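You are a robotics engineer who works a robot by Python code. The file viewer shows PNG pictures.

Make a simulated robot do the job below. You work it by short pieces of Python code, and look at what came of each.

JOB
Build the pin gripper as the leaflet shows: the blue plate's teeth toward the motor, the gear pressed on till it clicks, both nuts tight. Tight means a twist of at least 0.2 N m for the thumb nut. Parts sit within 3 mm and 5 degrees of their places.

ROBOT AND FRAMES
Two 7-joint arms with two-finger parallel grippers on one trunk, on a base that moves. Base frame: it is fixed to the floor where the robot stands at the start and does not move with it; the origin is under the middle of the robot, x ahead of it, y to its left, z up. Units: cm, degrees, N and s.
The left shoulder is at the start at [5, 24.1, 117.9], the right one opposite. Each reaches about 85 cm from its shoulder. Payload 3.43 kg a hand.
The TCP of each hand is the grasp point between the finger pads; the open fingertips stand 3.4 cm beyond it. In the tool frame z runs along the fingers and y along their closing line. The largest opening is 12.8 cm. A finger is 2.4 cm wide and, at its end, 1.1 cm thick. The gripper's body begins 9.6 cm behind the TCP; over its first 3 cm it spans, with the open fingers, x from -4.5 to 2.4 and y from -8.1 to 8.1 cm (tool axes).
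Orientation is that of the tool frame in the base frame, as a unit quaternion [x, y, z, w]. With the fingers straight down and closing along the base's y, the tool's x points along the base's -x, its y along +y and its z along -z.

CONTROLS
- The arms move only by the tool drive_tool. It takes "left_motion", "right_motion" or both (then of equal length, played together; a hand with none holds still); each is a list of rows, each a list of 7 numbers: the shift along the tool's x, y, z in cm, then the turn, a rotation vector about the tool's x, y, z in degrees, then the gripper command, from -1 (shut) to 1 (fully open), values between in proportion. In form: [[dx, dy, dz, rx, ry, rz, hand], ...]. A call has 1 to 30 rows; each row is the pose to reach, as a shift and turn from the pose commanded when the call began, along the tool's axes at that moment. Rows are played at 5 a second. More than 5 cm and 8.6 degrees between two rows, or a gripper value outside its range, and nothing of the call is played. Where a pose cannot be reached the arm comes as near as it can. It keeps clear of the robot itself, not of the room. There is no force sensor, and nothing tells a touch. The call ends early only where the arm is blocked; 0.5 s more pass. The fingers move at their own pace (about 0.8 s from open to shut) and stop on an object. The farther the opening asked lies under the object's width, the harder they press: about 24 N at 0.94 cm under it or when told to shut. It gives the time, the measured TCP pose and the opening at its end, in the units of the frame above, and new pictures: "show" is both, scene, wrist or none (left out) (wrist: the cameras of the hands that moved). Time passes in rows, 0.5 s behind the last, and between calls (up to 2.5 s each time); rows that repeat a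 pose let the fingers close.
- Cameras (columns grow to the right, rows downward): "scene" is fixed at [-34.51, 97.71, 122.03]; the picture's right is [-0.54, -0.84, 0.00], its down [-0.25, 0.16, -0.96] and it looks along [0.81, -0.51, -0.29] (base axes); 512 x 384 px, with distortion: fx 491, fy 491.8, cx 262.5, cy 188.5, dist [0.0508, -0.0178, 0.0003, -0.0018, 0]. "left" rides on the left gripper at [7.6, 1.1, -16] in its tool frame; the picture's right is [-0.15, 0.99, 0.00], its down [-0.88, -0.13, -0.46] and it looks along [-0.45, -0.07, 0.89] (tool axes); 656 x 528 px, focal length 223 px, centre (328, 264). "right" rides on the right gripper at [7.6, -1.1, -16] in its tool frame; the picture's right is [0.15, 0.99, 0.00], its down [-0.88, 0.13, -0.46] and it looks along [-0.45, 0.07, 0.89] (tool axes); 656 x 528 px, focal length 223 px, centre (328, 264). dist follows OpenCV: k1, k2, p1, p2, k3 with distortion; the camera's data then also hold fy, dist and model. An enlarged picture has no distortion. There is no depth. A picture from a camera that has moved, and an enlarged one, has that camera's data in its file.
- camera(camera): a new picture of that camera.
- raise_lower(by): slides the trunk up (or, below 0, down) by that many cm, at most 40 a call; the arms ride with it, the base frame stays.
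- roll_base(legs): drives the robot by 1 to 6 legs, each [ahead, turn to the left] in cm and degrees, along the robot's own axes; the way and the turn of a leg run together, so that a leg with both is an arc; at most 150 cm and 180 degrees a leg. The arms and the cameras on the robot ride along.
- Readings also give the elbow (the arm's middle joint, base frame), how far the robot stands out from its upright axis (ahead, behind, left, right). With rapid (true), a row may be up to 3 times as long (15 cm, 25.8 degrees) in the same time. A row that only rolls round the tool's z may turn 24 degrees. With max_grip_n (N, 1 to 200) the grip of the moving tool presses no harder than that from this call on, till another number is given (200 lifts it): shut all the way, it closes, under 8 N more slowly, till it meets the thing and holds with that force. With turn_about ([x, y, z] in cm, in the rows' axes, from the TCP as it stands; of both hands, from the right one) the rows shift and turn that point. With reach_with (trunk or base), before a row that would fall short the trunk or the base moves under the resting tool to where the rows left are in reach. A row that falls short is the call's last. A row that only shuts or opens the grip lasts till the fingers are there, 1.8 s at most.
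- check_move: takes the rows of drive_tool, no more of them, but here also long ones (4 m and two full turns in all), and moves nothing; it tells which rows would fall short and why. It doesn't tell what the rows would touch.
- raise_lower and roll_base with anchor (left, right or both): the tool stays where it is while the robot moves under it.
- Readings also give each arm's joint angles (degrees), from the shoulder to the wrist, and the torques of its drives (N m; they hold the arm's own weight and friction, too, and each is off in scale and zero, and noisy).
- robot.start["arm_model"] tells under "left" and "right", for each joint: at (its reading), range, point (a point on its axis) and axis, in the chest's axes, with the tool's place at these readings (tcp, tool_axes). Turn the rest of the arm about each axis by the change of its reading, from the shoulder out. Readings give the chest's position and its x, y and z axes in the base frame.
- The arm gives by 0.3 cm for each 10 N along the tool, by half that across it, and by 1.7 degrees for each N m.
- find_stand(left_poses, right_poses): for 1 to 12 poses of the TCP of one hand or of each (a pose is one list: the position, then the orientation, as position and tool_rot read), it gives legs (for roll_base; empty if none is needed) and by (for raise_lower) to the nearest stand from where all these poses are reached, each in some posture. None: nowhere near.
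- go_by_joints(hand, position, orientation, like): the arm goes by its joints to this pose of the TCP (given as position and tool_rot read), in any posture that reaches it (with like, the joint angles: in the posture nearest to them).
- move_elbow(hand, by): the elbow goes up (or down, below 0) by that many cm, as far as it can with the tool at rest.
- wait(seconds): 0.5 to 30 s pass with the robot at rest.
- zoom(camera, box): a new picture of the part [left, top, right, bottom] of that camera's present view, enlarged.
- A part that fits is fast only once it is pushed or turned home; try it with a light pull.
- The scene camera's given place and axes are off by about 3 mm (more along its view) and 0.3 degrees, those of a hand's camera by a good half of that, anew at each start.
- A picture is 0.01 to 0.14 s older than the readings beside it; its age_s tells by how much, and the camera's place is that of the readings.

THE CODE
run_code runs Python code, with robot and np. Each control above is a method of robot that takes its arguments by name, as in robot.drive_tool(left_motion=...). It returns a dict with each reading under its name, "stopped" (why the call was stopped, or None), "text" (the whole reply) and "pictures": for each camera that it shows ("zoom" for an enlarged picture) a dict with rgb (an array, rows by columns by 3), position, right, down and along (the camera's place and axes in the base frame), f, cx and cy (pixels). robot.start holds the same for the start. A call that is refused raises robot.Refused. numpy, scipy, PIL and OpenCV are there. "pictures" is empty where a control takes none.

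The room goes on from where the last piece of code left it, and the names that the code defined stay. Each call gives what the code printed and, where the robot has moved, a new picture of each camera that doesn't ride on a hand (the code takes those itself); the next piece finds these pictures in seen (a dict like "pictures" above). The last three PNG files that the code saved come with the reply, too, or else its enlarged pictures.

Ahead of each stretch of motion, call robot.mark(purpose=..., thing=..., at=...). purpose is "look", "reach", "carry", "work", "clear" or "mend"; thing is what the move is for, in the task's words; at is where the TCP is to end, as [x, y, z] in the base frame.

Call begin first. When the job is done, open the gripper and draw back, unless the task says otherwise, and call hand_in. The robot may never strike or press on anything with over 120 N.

Request:
begin()

```text
The code runs in /workdir/runs/start0.
time: 0.0
left_position: [39.89, 41.38, 108.8]
left_tool_rot: [-0.001, 1.0, 0.0, -0.001]
left_gripper_width: 12.8
left_joint angles: [-19.9, 116.2, 28.6, 102.1, 115.4, -90.9, 23.3]
left_joint torques: [12.18, 7.09, 6.02, -0.42, 0.07, 0.07, -0.05]
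left_elbow: [11.7, 51.38, 131.01]
right_position: [37.26, 0.08, 109.61]
right_tool_rot: [0.0, 1.0, 0.0, 0.0]
right_gripper_width: 12.79
right_joint angles: [95.4, 9.8, -67.6, 97.8, 99.0, -112.2, 90.7]
right_joint torques: [15.59, 1.59, 5.01, -0.39, 0.03, -0.11, -0.02]
right_elbow: [35.37, -27.35, 121.61]
trunk travel left (down, up): [-35.0, 5.1]
robot x, y, heading: [0.19, -0.2, -0.0]
stands out: [44.4, 28.0, 58.5, 33.4]
chest position: [0.06, 0.11, 117.86]
chest axes: [[1.0, 0.0, 0.0], [0.0, 1.0, 0.0], [0.0, 0.0, 1.0]]
at 0 s; pictures: scene
```

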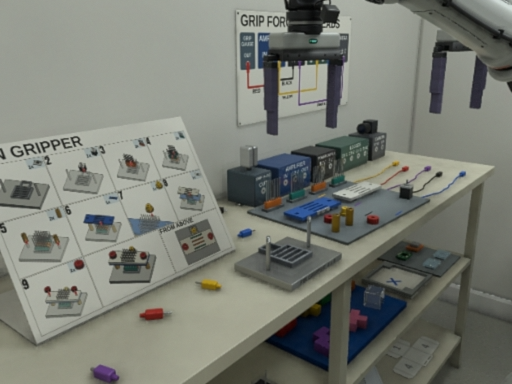

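```python
from PIL import Image
print(robot.start.keys())
print({k:v for k,v in robot.start.items() if k not in ('pictures','text')})
def save(p,name,scale=1):
    im=Image.fromarray(p['rgb'])
    if scale!=1: im=im.resize((int(im.width*scale),int(im.height*scale)),Image.LANCZOS)
    im.save(name)
r=robot.zoom(camera='scene',box=[0,110,240,350]); z=r['pictures']['zoom']; print({k:v for k,v in z.items() if k!='rgb'}, z['rgb'].shape); save(z,'z0.png')
r=robot.camera(camera='left'); save(r['pictures']['left'],'l.png')
r=robot.camera(camera='right'); save(r['pictures']['right'],'r.png')
```

```text
dict_keys(['stopped', 'text', 'time', 'left_position', 'left_tool_rot', 'left_gripper_width', 'left_joint angles', 'left_joint torques', 'left_elbow', 'right_position', 'right_tool_rot', 'right_gripper_width', 'right_joint angles', 'right_joint torques', 'right_elbow', 'trunk travel left (down, up)', 'robot x, y, heading', 'stands out', 'chest position', 'chest axes', 'pictures', 'arm_model'])
{'stopped': None, 'time': 0.0, 'left_position': [39.89, 41.38, 108.8], 'left_tool_rot': [-0.001, 1.0, 0.0, -0.001], 'left_gripper_width': 12.8, 'left_joint angles': [-19.9, 116.2, 28.6, 102.1, 115.4, -90.9, 23.3], 'left_joint torques': [12.18, 7.09, 6.02, -0.42, 0.07, 0.07, -0.05], 'left_elbow': [11.7, 51.38, 131.01], 'right_position': [37.26, 0.08, 109.61], 'right_tool_rot': [0.0, 1.0, 0.0, 0.0], 'right_gripper_width': 12.79, 'right_joint angles': [95.4, 9.8, -67.6, 97.8, 99.0, -112.2, 90.7], 'right_joint torques': [15.59, 1.59, 5.01, -0.39, 0.03, -0.11, -0.02], 'right_elbow': [35.37, -27.35, 121.61], 'trunk travel left (down, up)': [-35.0, 5.1], 'robot x, y, heading': [0.19, -0.2, -0.0], 'stands out': [44.4, 28.0, 58.5, 33.4], 'chest position': [0.06, 0.11, 117.86], 'chest axes': [[1.0, 0.0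, 0.0], [0.0, 1.0, 0.0], [0.0, 0.0, 1.0]], 'arm_model': {'left': {'at': [-19.88, 116.23, 28.6, 102.08, 115.35, -90.89, 23.3], 'range': [[-66.0, 170.0], [-23.0, 147.0], [-147.0, 147.0], [2.0, 144.0], [-164.0, 164.0], [-115.0, 115.0], [-172.0, 172.0]], 'point': [[5.0, 17.68, 0.0], [5.0, 24.12, 0.0], [6.4, 32.46, 3.87], [11.6, 51.5, 13.1], [21.12, 49.38, 14.11], [39.86, 41.33, 14.43], [39.87, 41.33, 8.93]], 'axis': [[0.0, -1.0, 0.0], [0.9404, 0.0, -0.34], [-0.1503, -0.897, -0.4156], [0.1824, 0.388, -0.9034], [-0.9187, 0.3946, -0.016], [-0.3947, -0.9188, -0.0004], [-0.0005, -0.0002, 1.0]], 'slides': [False, False, False, False, False, False, False], 'tcp': [39.88, 41.33, -9.17], 'tool_axes': [[-1.0, -0.0009, -0.0005], [-0.0009, 1.0, 0.0002], [0.0005, 0.0002, -1.0]]}, 'right': {'at': [95.37, 9.83, -67.57, 97.76, 98.99, -112.24, 90.75], 'range': [[-66.0, 170.0], [-23.0, 147.0], [-147.0, 147.0], [2.0, 144.0], [-164.0, 164.0], [-115.0, 115.0], [-172.0, 172.0]], 'point': [[5.0, -17.67, 0.0], [5.0, -24.11, 0.0], [14.12, -25.7, 0.86], [35.65, -27.58, 3.65], [37.51, -18.79, 7.57], [37.27, 0.09, 15.29], [37.27, 0.09, 9.79]], 'axis': [[0.0, -1.0, 0.0], [0.0936, 0.0, -0.9956], [0.981, -0.1707, 0.0922], [-0.1513, -0.3759, 0.9142], [-0.0121, 0.9255, 0.3785], [0.9999, 0.0131, 0.0], [0.0, 0.0, -1.0]], 'slides': [False, False, False, False, False, False, False], 'tcp': [37.27, 0.09, -8.31], 'tool_axes': [[-1.0, 0.0, 0.0], [0.0, 1.0, 0.0], [0.0, 0.0, -1.0]]}}}
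{'position': array([-34.51,  97.71, 122.03]), 'right': array([-0.5367, -0.8438,  0.    ]), 'down': array([-0.2466,  0.1568, -0.9564]), 'along': array([ 0.8069, -0.5133, -0.2922]), 'f': 790.4, 'cx': 416.7, 'cy': 125.8, 'age_s': 0.11} (384, 512, 3)
at 0 s; pictures: z0.png, l.png, r.png
```

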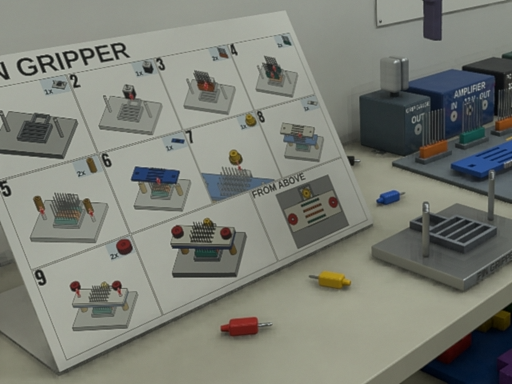

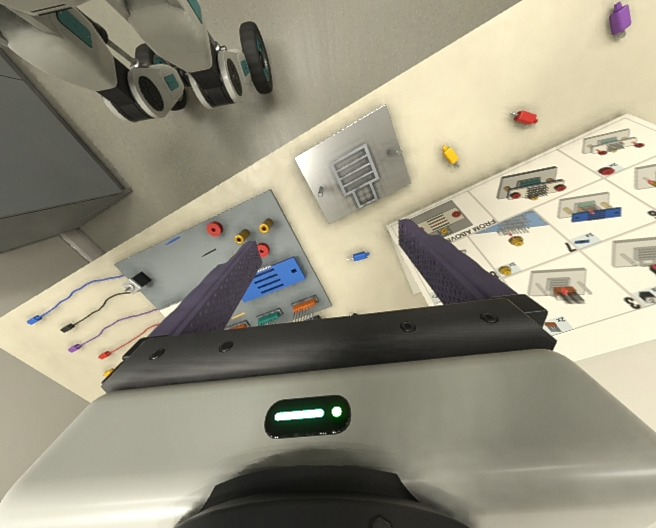

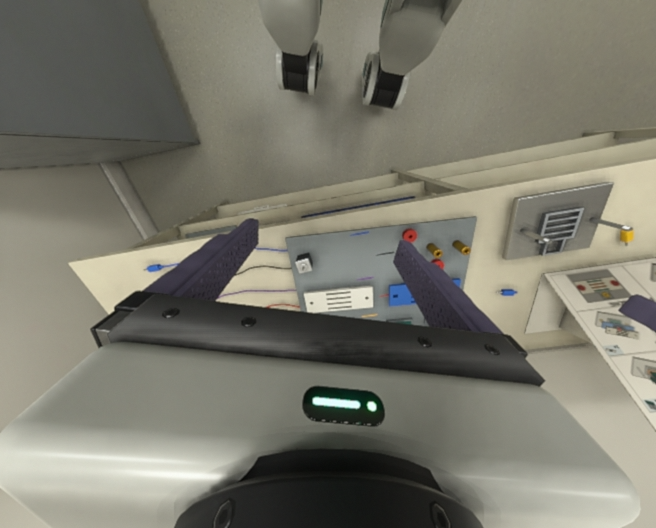

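```python
def zm(cam,box,name=None,scale=2):
    r=robot.zoom(camera=cam,box=box); z=r['pictures']['zoom']
    if name: save(z,name,scale)
    return z
zm('scene',[0,150,100,225],'a.png')
zm('scene',[100,130,200,205],'b.png')
zm('scene',[0,205,100,280],'c.png')
```

```text
at 0 s; pictures: a.png, b.png, c.png
```

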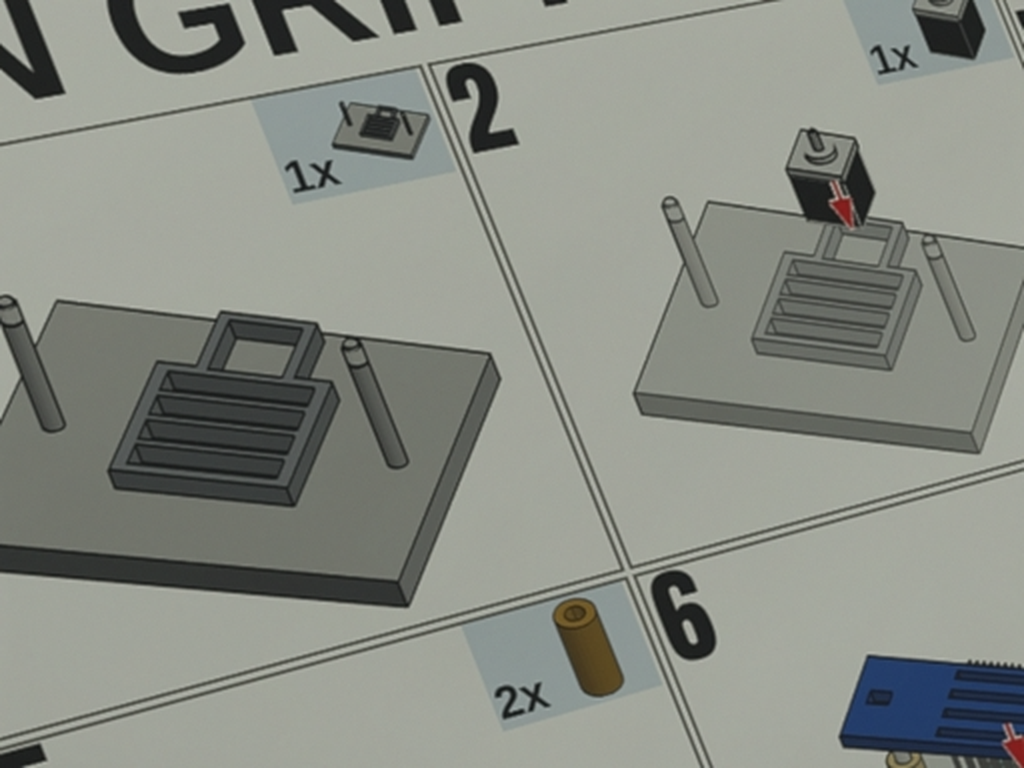

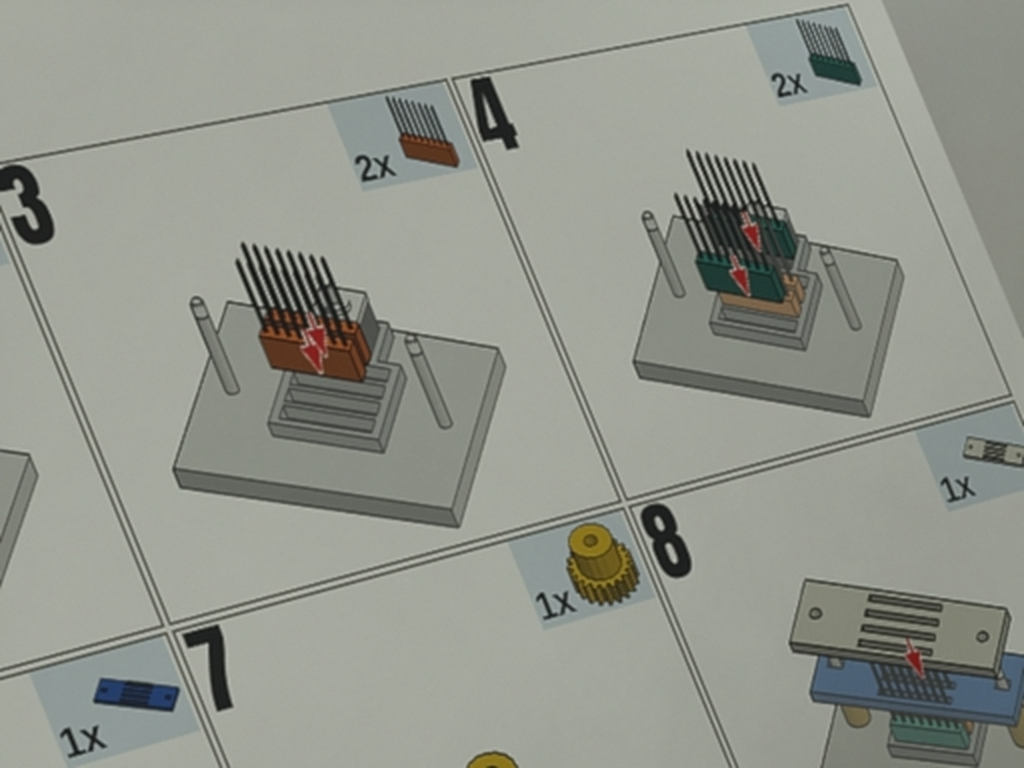

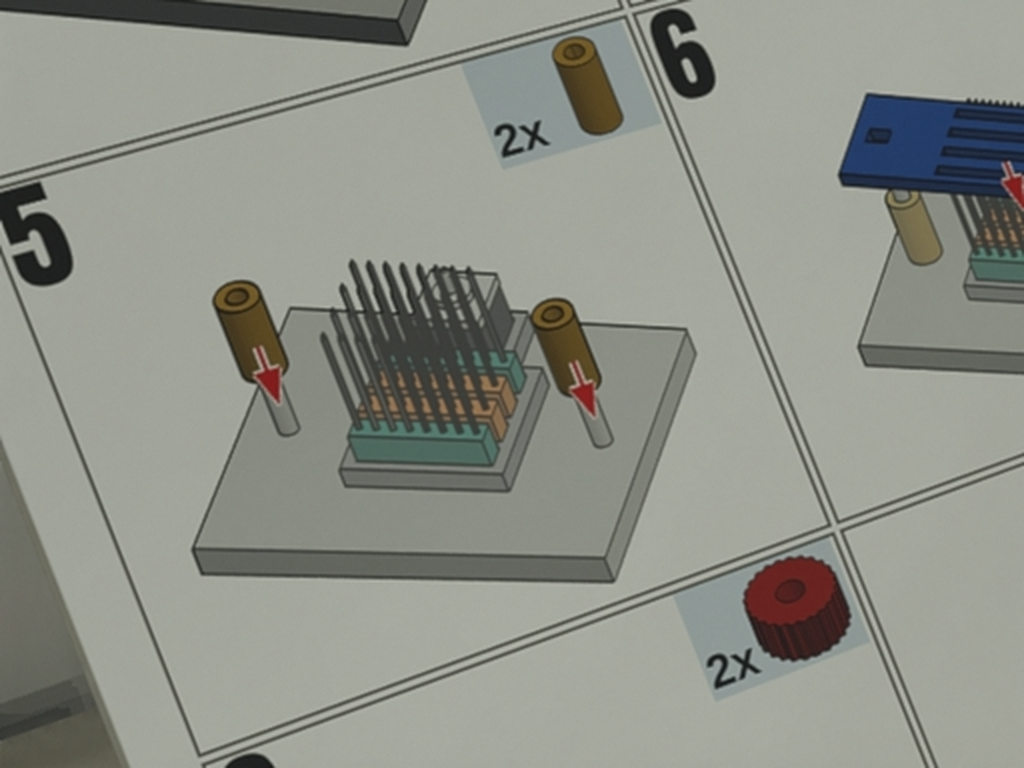

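```python
zm('scene',[115,170,225,252],'a.png')
zm('scene',[90,215,230,300],'b.png')
zm('scene',[15,255,115,330],'c.png')
```

```text
at 0 s; pictures: a.png, b.png, c.png
```

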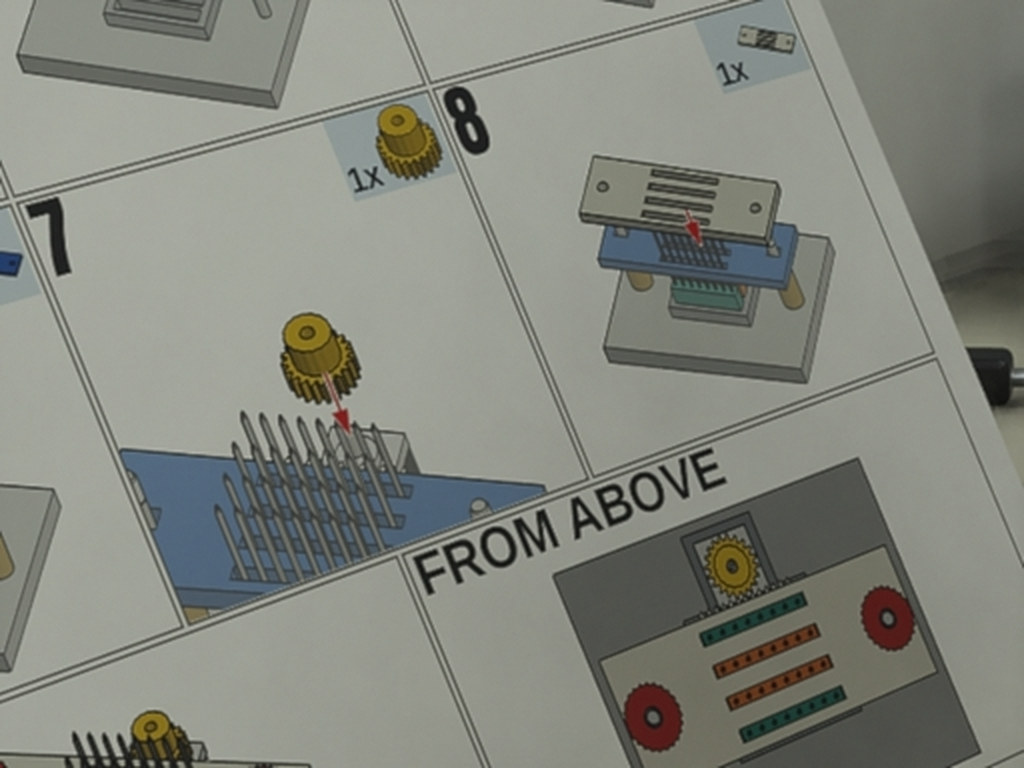

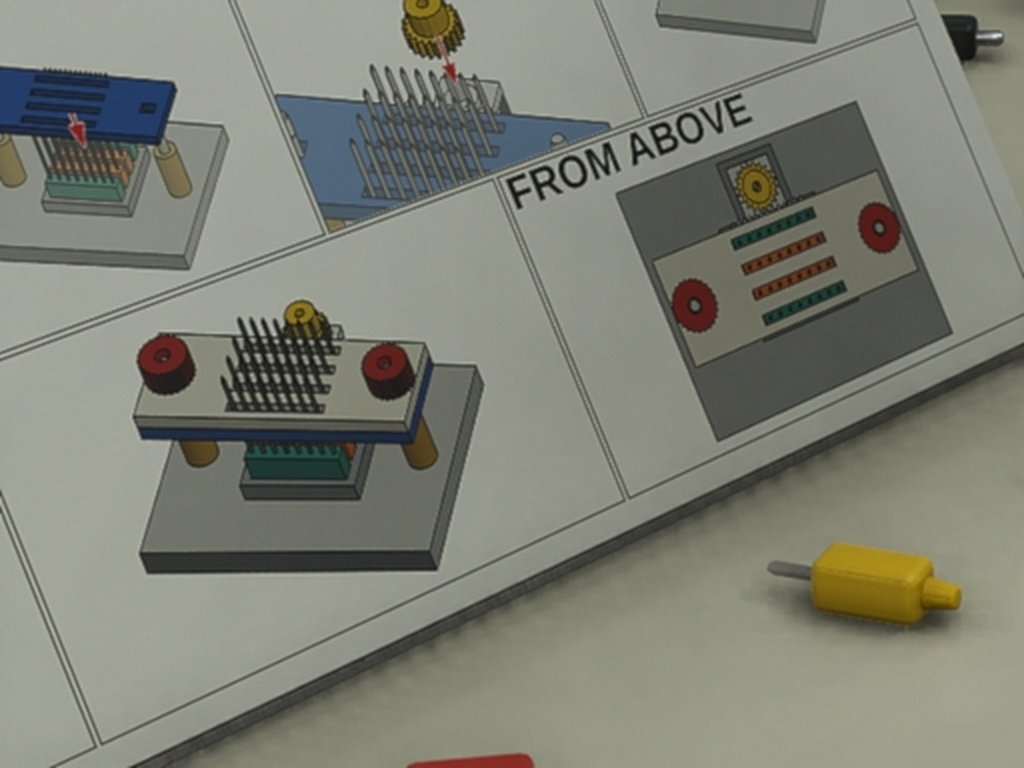

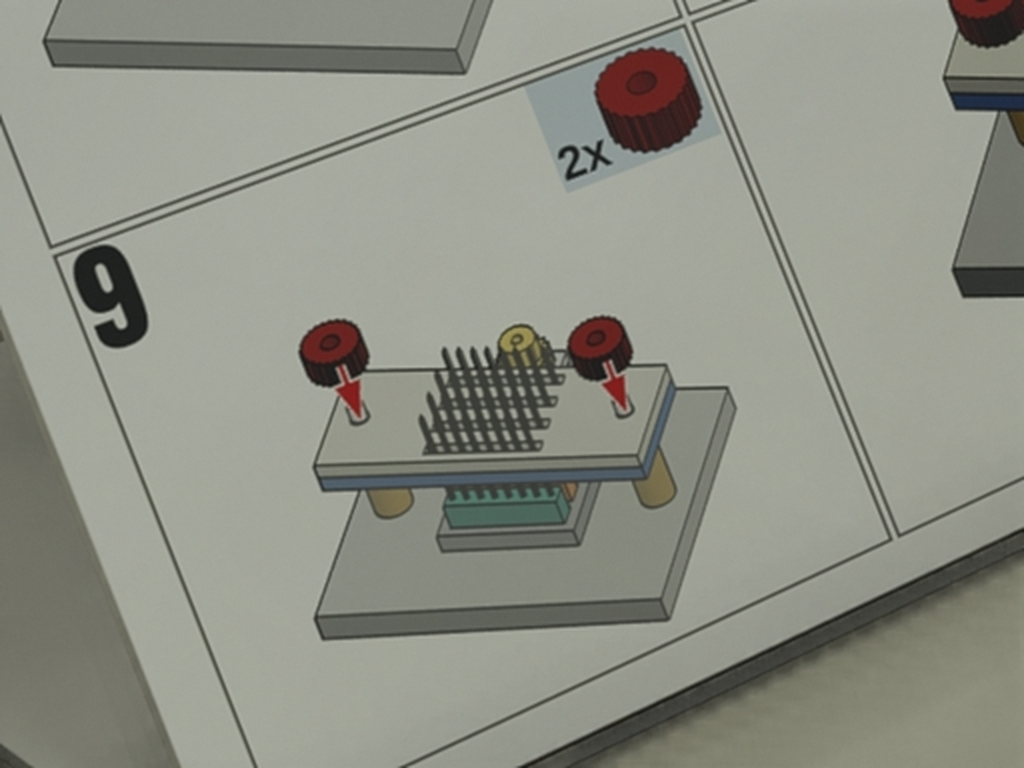

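```python
zm('scene',[230,205,350,295],'a.png')
zm('scene',[245,165,345,240],'b.png')
zm('scene',[325,165,435,247],'c.png')
```

```text
at 0 s; pictures: a.png, b.png, c.png
```

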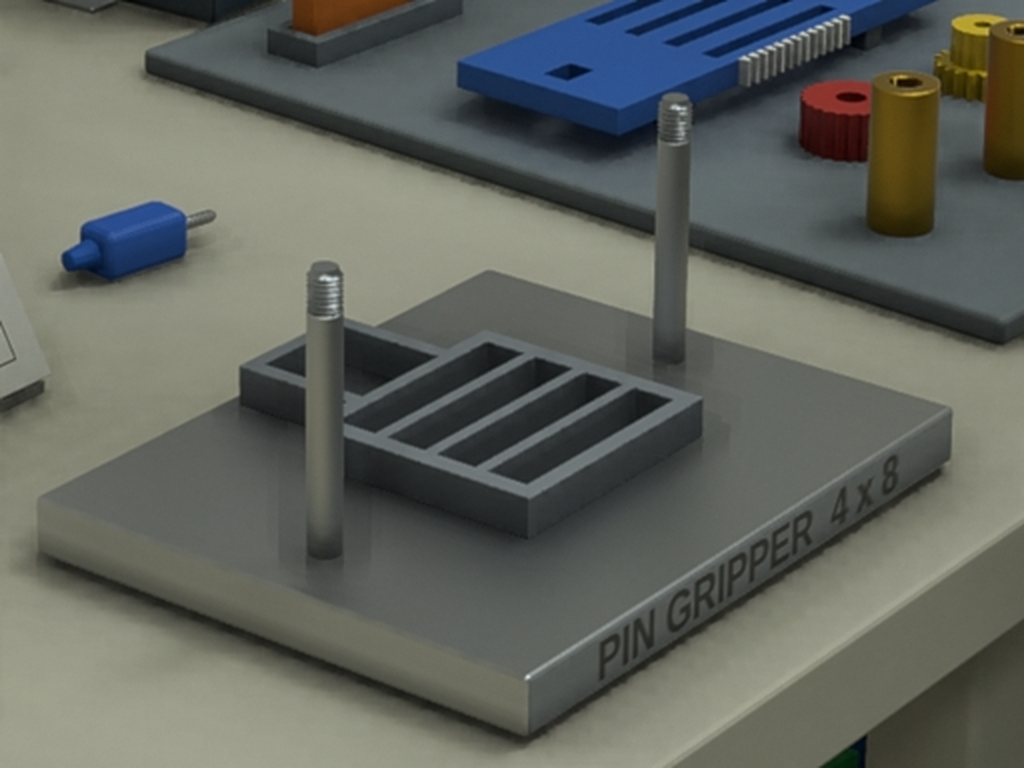

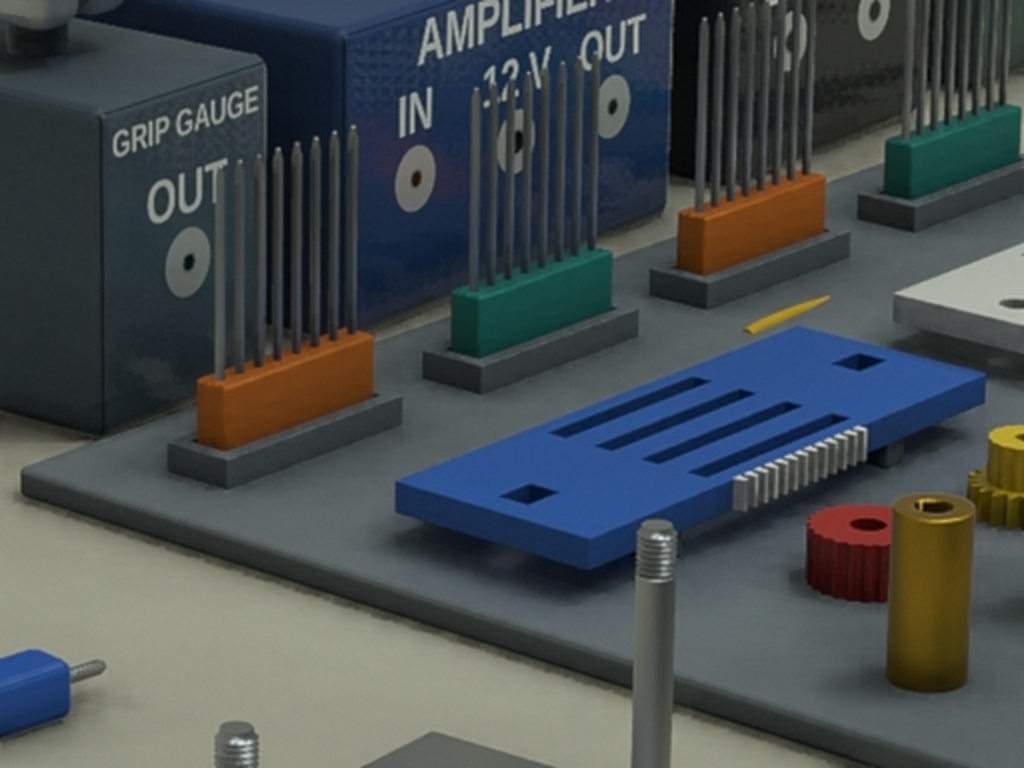

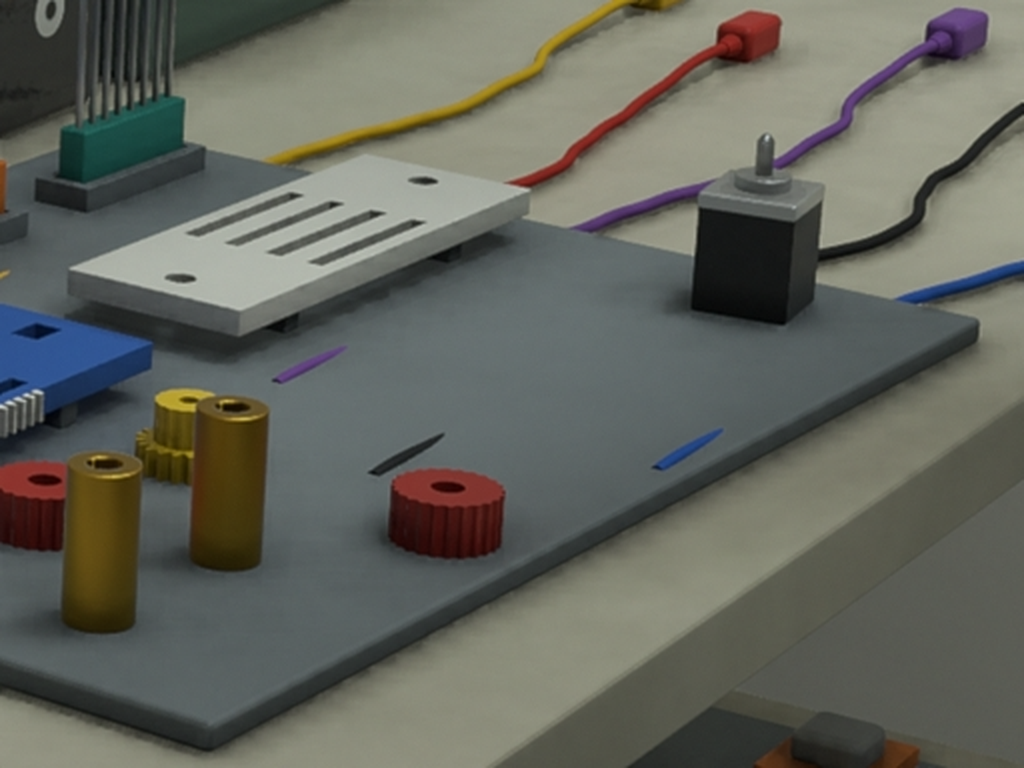

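```python
Z={}
def info(z): return {k:(np.round(v,4).tolist() if isinstance(v,np.ndarray) else v) for k,v in z.items() if k!='rgb'}
Z['L_base']=zm('left',[285,98,425,228],'a.png',1.5); print(info(Z['L_base']),Z['L_base']['rgb'].shape)
Z['R_base']=zm('right',[495,165,635,275],'b.png',1.5); print(info(Z['R_base']))
Z['L_parts']=zm('left',[190,205,340,330],'c.png',1.5); print(info(Z['L_parts']))
```

```text
{'position': [32.35, 42.37, 124.49], 'right': [0.145, 0.9895, -0.0004], 'down': [0.8807, -0.1289, 0.4557], 'along': [0.4509, -0.0665, -0.8901], 'f': 904.6, 'cx': 218.3, 'cy': 674.2, 'age_s': 0.099} (528, 656, 3)
{'position': [29.54, -0.85, 125.48], 'right': [-0.1448, 0.9894, 0.0004], 'down': [0.881, 0.1289, 0.4551], 'along': [0.4503, 0.0662, -0.8904], 'f': 1043.6, 'cx': -782.5, 'cy': 470.2, 'age_s': 0.096}
{'position': [32.35, 42.37, 124.49], 'right': [0.145, 0.9895, -0.0004], 'down': [0.8807, -0.1289, 0.4557], 'along': [0.4509, -0.0665, -0.8901], 'f': 940.8, 'cx': 594.1, 'cy': 249.2, 'age_s': 0.099}
at 0 s; pictures: a.png, b.png, c.png
```

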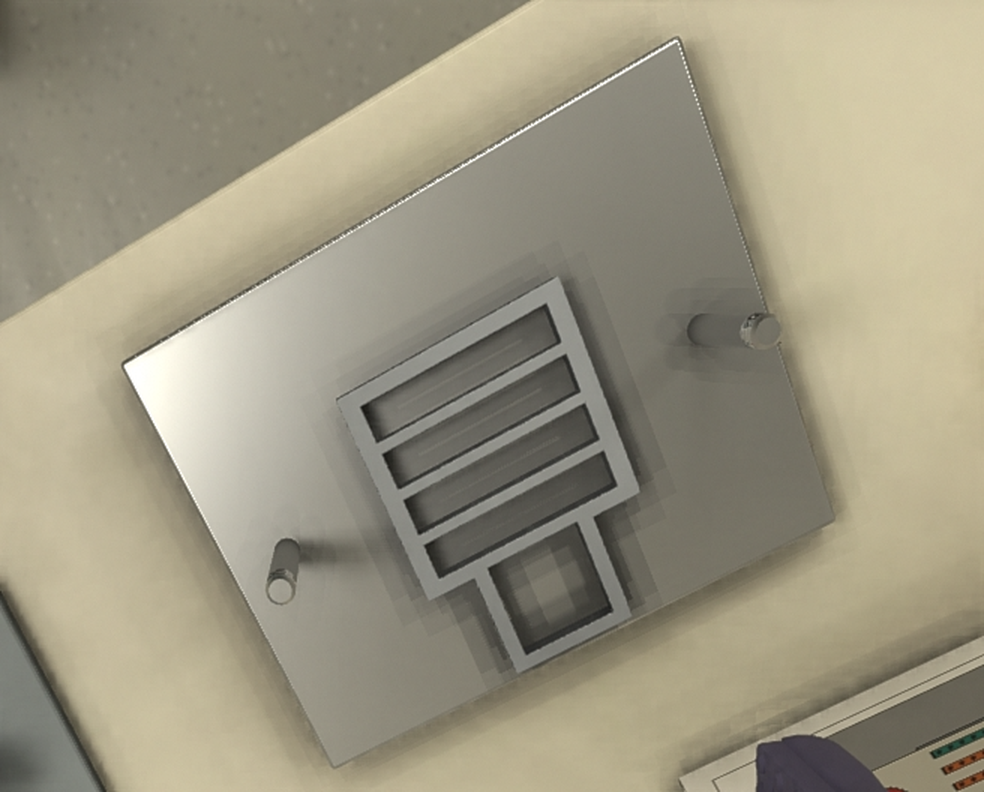

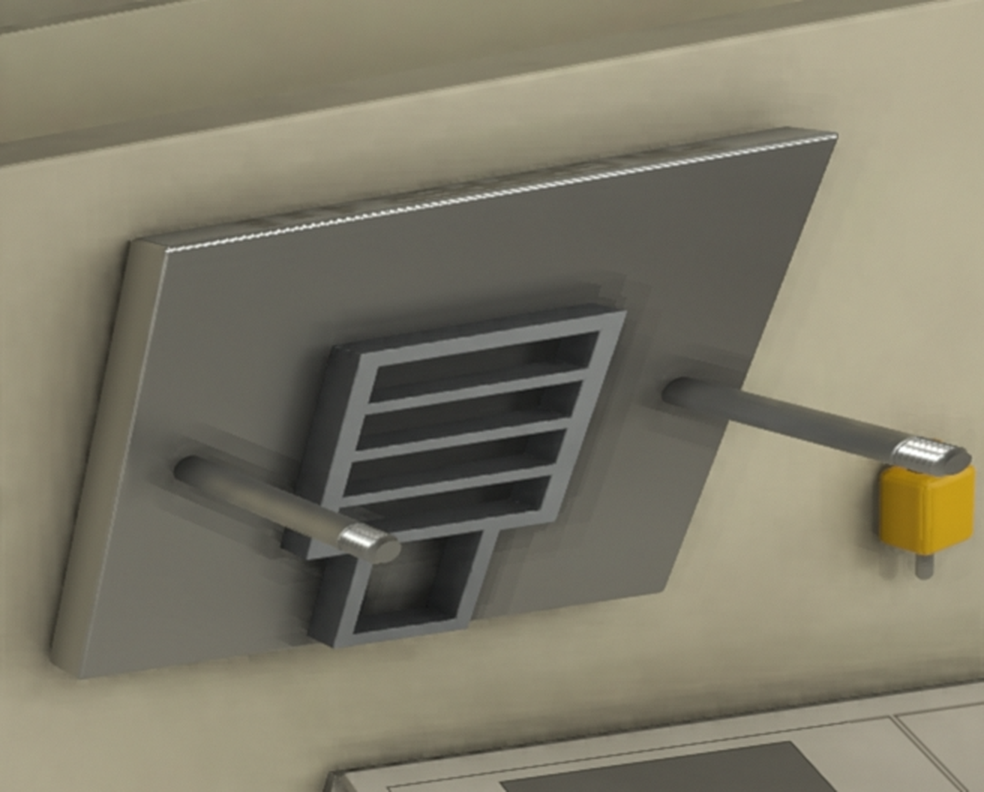

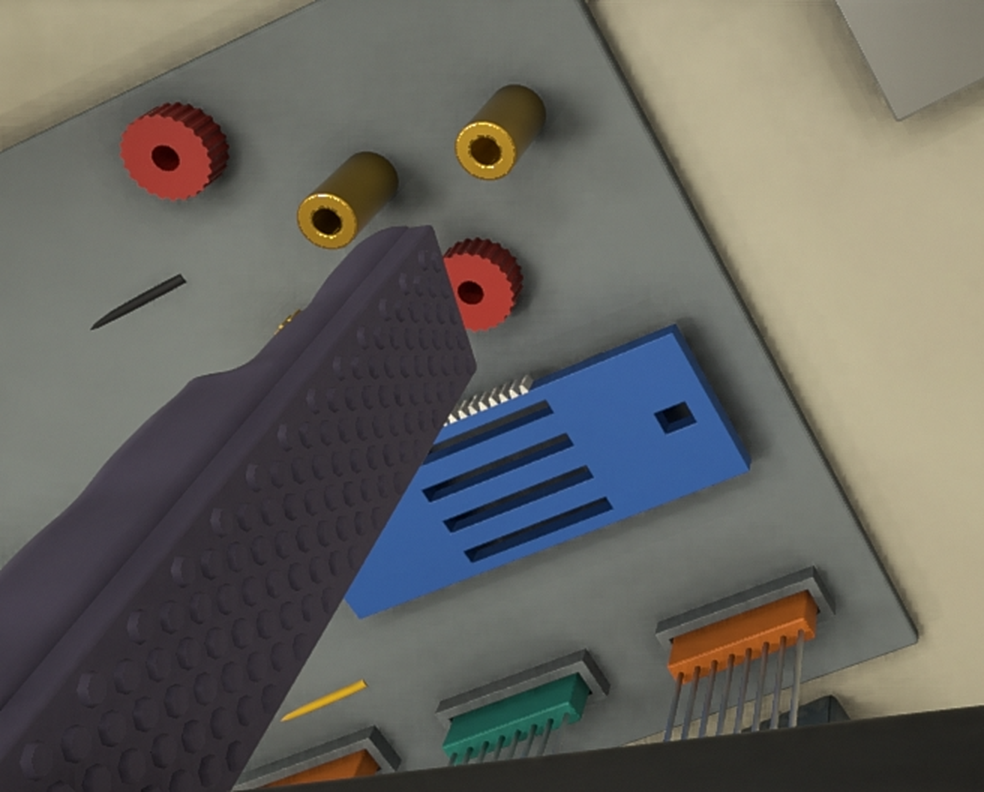

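```python
Z['R_motor']=zm('right',[275,228,385,317],'a.png',1.5); print(info(Z['R_motor']))
Z['R_parts']=zm('right',[375,215,495,325],'b.png',1.5); print(info(Z['R_parts']))
Z['L_motor']=zm('left',[100,235,210,323],'c.png',1.5); print(info(Z['L_motor']))
```

```text
{'position': [29.54, -0.85, 125.48], 'right': [-0.1448, 0.9894, 0.0004], 'down': [0.881, 0.1289, 0.4551], 'along': [0.4503, 0.0662, -0.8904], 'f': 1321.4, 'cx': 316.1, 'cy': 213.6, 'age_s': 0.096}
{'position': [29.54, -0.85, 125.48], 'right': [-0.1448, 0.9894, 0.0004], 'down': [0.881, 0.1289, 0.4551], 'along': [0.4503, 0.0662, -0.8904], 'f': 1069.1, 'cx': -185.6, 'cy': 235.2, 'age_s': 0.096}
{'position': [32.35, 42.37, 124.49], 'right': [0.145, 0.9895, -0.0004], 'down': [0.8807, -0.1289, 0.4557], 'along': [0.4509, -0.0665, -0.8901], 'f': 1328.3, 'cx': 1359.7, 'cy': 174.5, 'age_s': 0.099}
at 0 s; pictures: a.png, b.png, c.png
```

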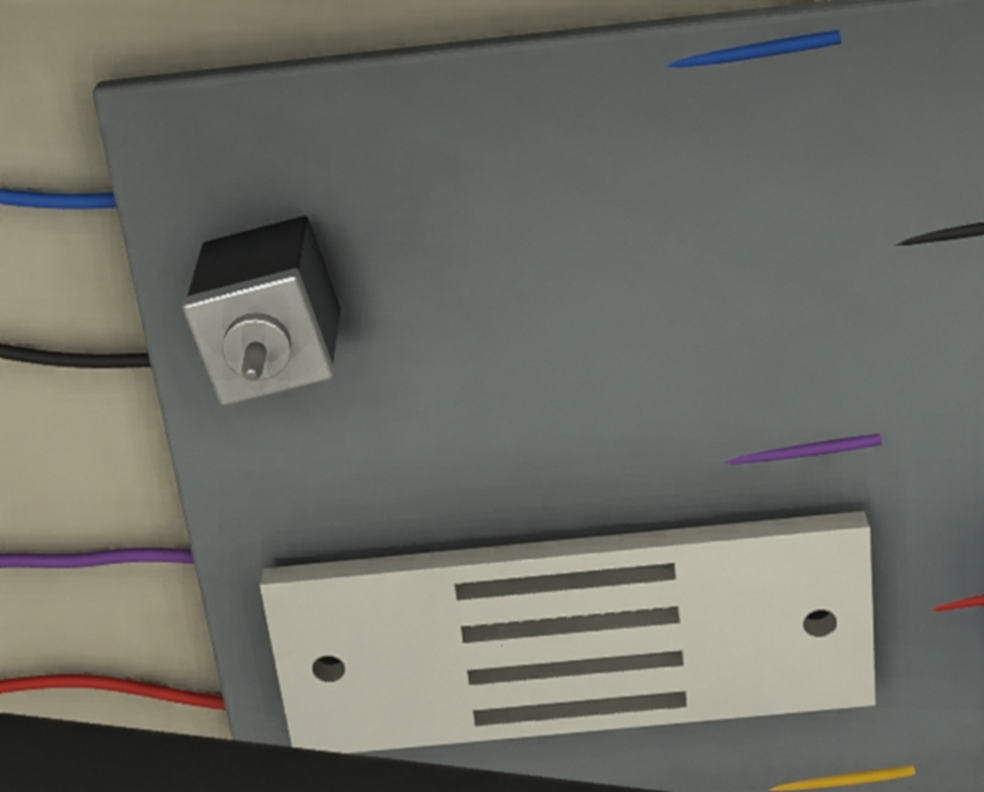

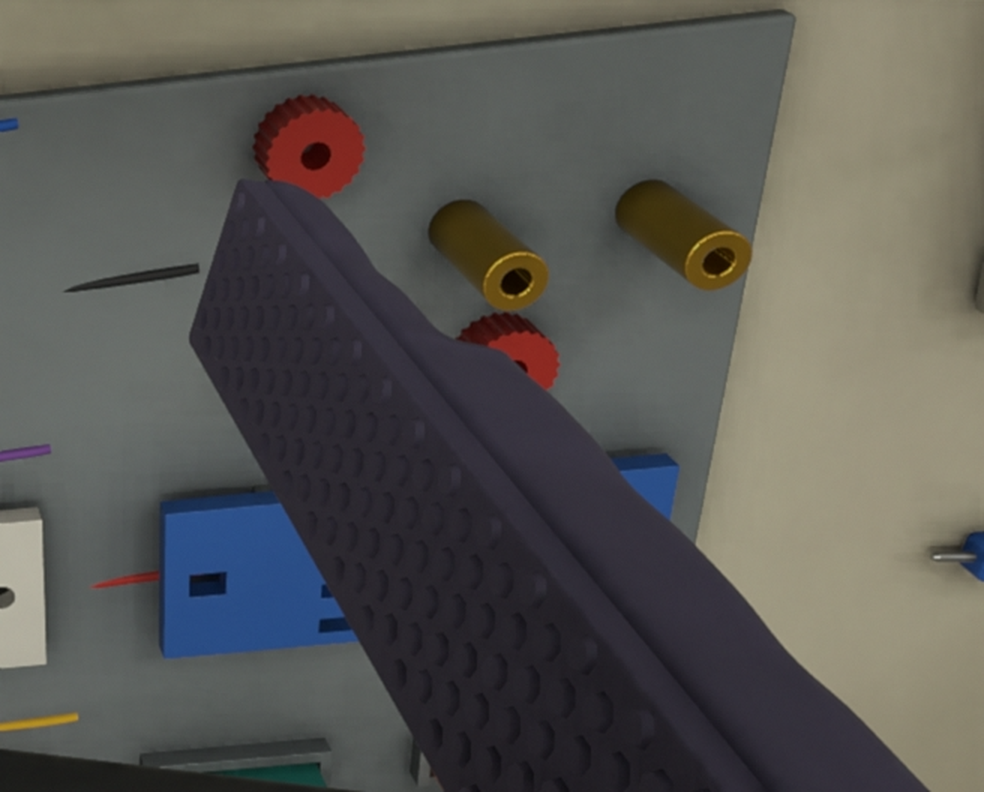

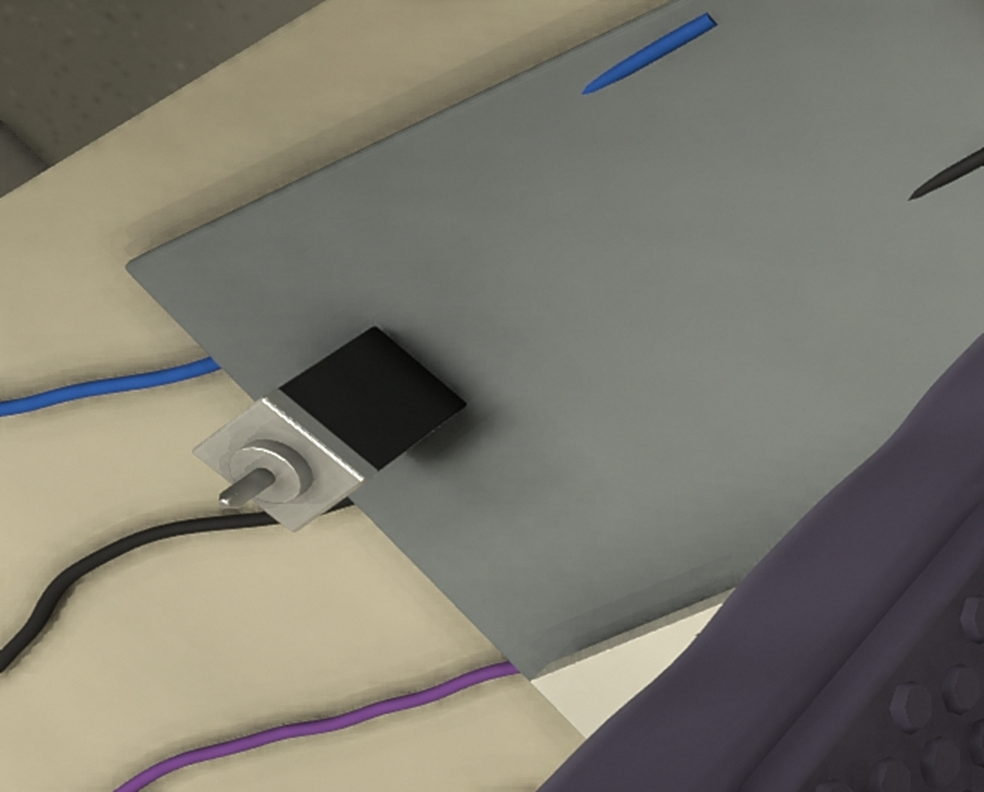

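```python
Z['S_base']=zm('scene',[230,205,350,295])
Z['S_rows']=zm('scene',[245,165,345,240])
Z['S_motor']=zm('scene',[325,165,435,247])
def ray(z,u,v,s=1):
    u=(u+0.5)/s-0.5; v=(v+0.5)/s-0.5
    d=np.array(z['along'])+np.array(z['right'])*(u-z['cx'])/z['f']+np.array(z['down'])*(v-z['cy'])/z['f']
    return np.array(z['position'],float),d/np.linalg.norm(d)
def tri(rays):
    A=np.zeros((3,3));b=np.zeros(3)
    for o,d in rays:
        M=np.eye(3)-np.outer(d,d);A+=M;b+=M@o
    p=np.linalg.solve(A,b)
    return p,[round(float(np.linalg.norm(np.cross(p-o,d))),2) for o,d in rays]
def onz(r,z0):
    o,d=r; return o+d*(z0-o[2])/d[2]
def T(name,*obs):
    rs=[ray(Z[k],u,v,2 if k[0]=='S' else 1.5) for k,u,v in obs]
    p,e=tri(rs); print(name,np.round(p,2),e); return p
T('base c1',('L_base',122,366),('R_base',166,251),('S_base',951,409))
T('base c2',('L_base',680,39),('R_base',837,136),('S_base',528,678))
T('base c3',('L_base',833,520),('R_base',664,591),('S_base',39,499))
T('base c4',('L_base',334,768),('R_base',83,678),('S_base',489,270))
T('postR top',('L_base',281,588),('R_base',386,549),('S_base',675,97))
T('postL top',('L_base',765,331),('R_base',957,460),('S_base',325,267))
T('frame1',('L_base',337,399),('R_base',361,353),('S_base',702,398))
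T('frame2',('L_base',559,277),('R_base',627,310),('S_base',529,495))
T('frame m1',('L_base',517,672),('R_base',334,647),('S_base',349,320))
T('frame m2',('L_base',630,617),('R_base',469,626),('S_base',240,366))
T('motor shaft',('L_motor',225,501),('R_motor',251,375),('S_motor',765,135))
T('motor c1',('L_motor',263,399),('R_motor',296,277),('S_motor',796,207))
T('motor c2',('L_motor',363,480),('R_motor',332,377),('S_motor',698,196))
T('spacer1',('L_parts',486,150),('R_parts',718,261),('S_motor',105,463))
T('spacer2',('L_parts',327,220),('R_parts',516,281),('S_motor',231,406))
T('nut1',('L_parts',165,157),('R_parts',316,156),('S_motor',448,487))
T('nut2',('L_parts',470,292),('S_motor',45,480))
T('matc',('L_motor',127,266),('R_motor',96,91),('S_motor',977,320))
T('blue hole1',('L_parts',674,417),('S_rows',529,494))
T('blue hole2',('R_parts',208,584),('S_rows',860,362))
T('white h1',('R_motor',820,623),('S_motor',180,278))
T('white h2',('R_motor',328,669),('S_motor',423,181))
T('orange1 c',('L_parts',816,627),('S_rows',222,385))
T('orange1 c2',('L_parts',671,675),('S_rows',373,336))
```

```text
base c1 [32.61 36.51 81.56] [0.2, 0.2, 0.17]
base c2 [27.22 52.49 81.57] [0.17, 0.21, 0.15]
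base c3 [39.81 56.72 81.56] [0.2, 0.23, 0.17]
base c4 [45.13 40.81 81.62] [0.22, 0.19, 0.18]
postR top [38.27 40.37 88.21] [0.15, 0.13, 0.11]
postL top [34.07 52.85 88.19] [0.2, 0.21, 0.13]
frame1 [34.33 42.46 82.58] [0.17, 0.17, 0.13]
frame2 [32.2  48.84 82.64] [0.17, 0.18, 0.11]
frame m1 [42.64 46.78 82.58] [0.18, 0.23, 0.26]
frame m2 [41.5  50.38 82.61] [0.23, 0.22, 0.16]
motor shaft [51.71 -2.82 85.98] [0.2, 0.11, 0.14]
motor c1 [49.88 -2.15 84.43] [0.28, 0.16, 0.21]
motor c2 [52.41 -1.03 84.33] [0.27, 0.15, 0.19]
spacer1 [43.32 28.88 84.82] [0.17, 0.13, 0.15]
spacer2 [44.73 23.6  84.83] [0.18, 0.12, 0.13]
nut1 [42.77 18.06 82.25] [0.21, 0.14, 0.16]
nut2 [48.88 25.88 81.93] [0.03, 0.03]
matc [47.5  -7.5  80.74] [0.27, 0.16, 0.17]
blue hole1 [54.34 31.57 82.12] [0.04, 0.04]
blue hole2 [57.31 19.18 82.39] [0.09, 0.09]
white h1 [58.83 12.67 82.38] [0.08, 0.08]
white h2 [ 6.220e+01 -5.000e-02  8.238e+01] [0.08, 0.08]
orange1 c [62.89 34.86 83.07] [0.31, 0.31]
orange1 c2 [64.55 29.16 82.82] [0.22, 0.22]
at 0 s; pictures: 020_zoom.png, 021_zoom.png, 022_zoom.png
```

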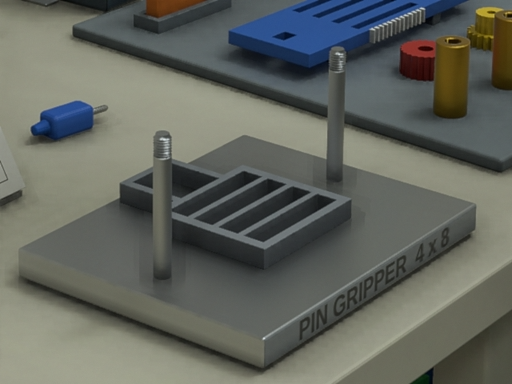

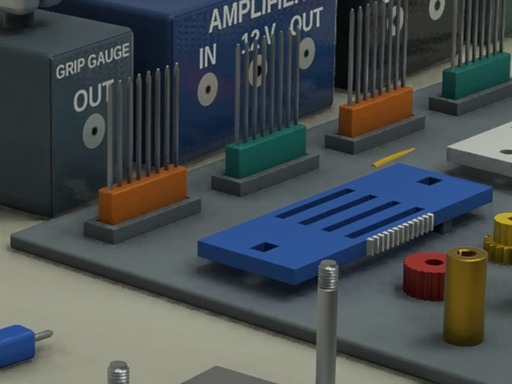

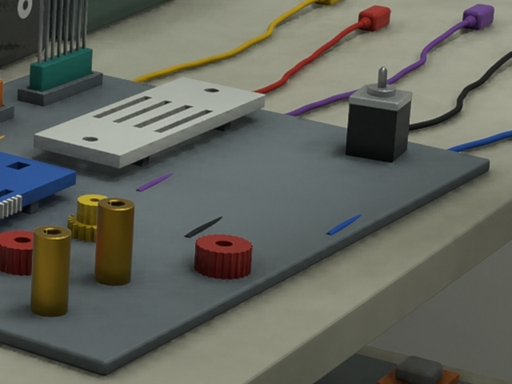

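```python
Z['S_boxes']=zm('scene',[215,110,405,252],'a.png',2)
Z['S_fing']=zm('scene',[235,0,385,140],'b.png',2)
Z['R_floor']=zm('right',[100,0,500,260],'c.png',1.5)
L0=robot.camera(camera='left')['pictures']['left']; R0=robot.camera(camera='right')['pictures']['right']
for nm,(u,v) in dict(w1=(300,92),w2=(385,107),cab=(198,145),cab2=(150,0),cab3=(0,168)).items():
    print(nm,np.round(onz(ray(R0,u,v),8 if nm[0]=='w' else 0),1))
for nm,(u,v) in dict(w1=(150,120),w2=(225,105),w3=(262,92)).items():
    print(nm,np.round(onz(ray(L0,u,v),8),1))
for nm,(u,v) in dict(e1=(68,263),e2=(400,187),e3=(650,160)).items():
    print(nm,np.round(onz(ray(R0,u,v),80.3),1))
```

```text
w1 [  9.5 -15.8   8. ]
w2 [ 9.4 21.3  8. ]
cab [ 36.6 -65.1   0. ]
cab2 [-12.4 -77.8   0. ]
cab3 [  62.3 -167.8   -0. ]
w1 [  9.3 -33.8   8. ]
w2 [8.9 0.9 8. ]
w3 [ 6.8 18.   8. ]
e1 [ 60.7 -56.   80.3]
e2 [33.8 13.9 80.3]
e3 [22.6 58.  80.3]
at 0 s; pictures: a.png, b.png, c.png
```

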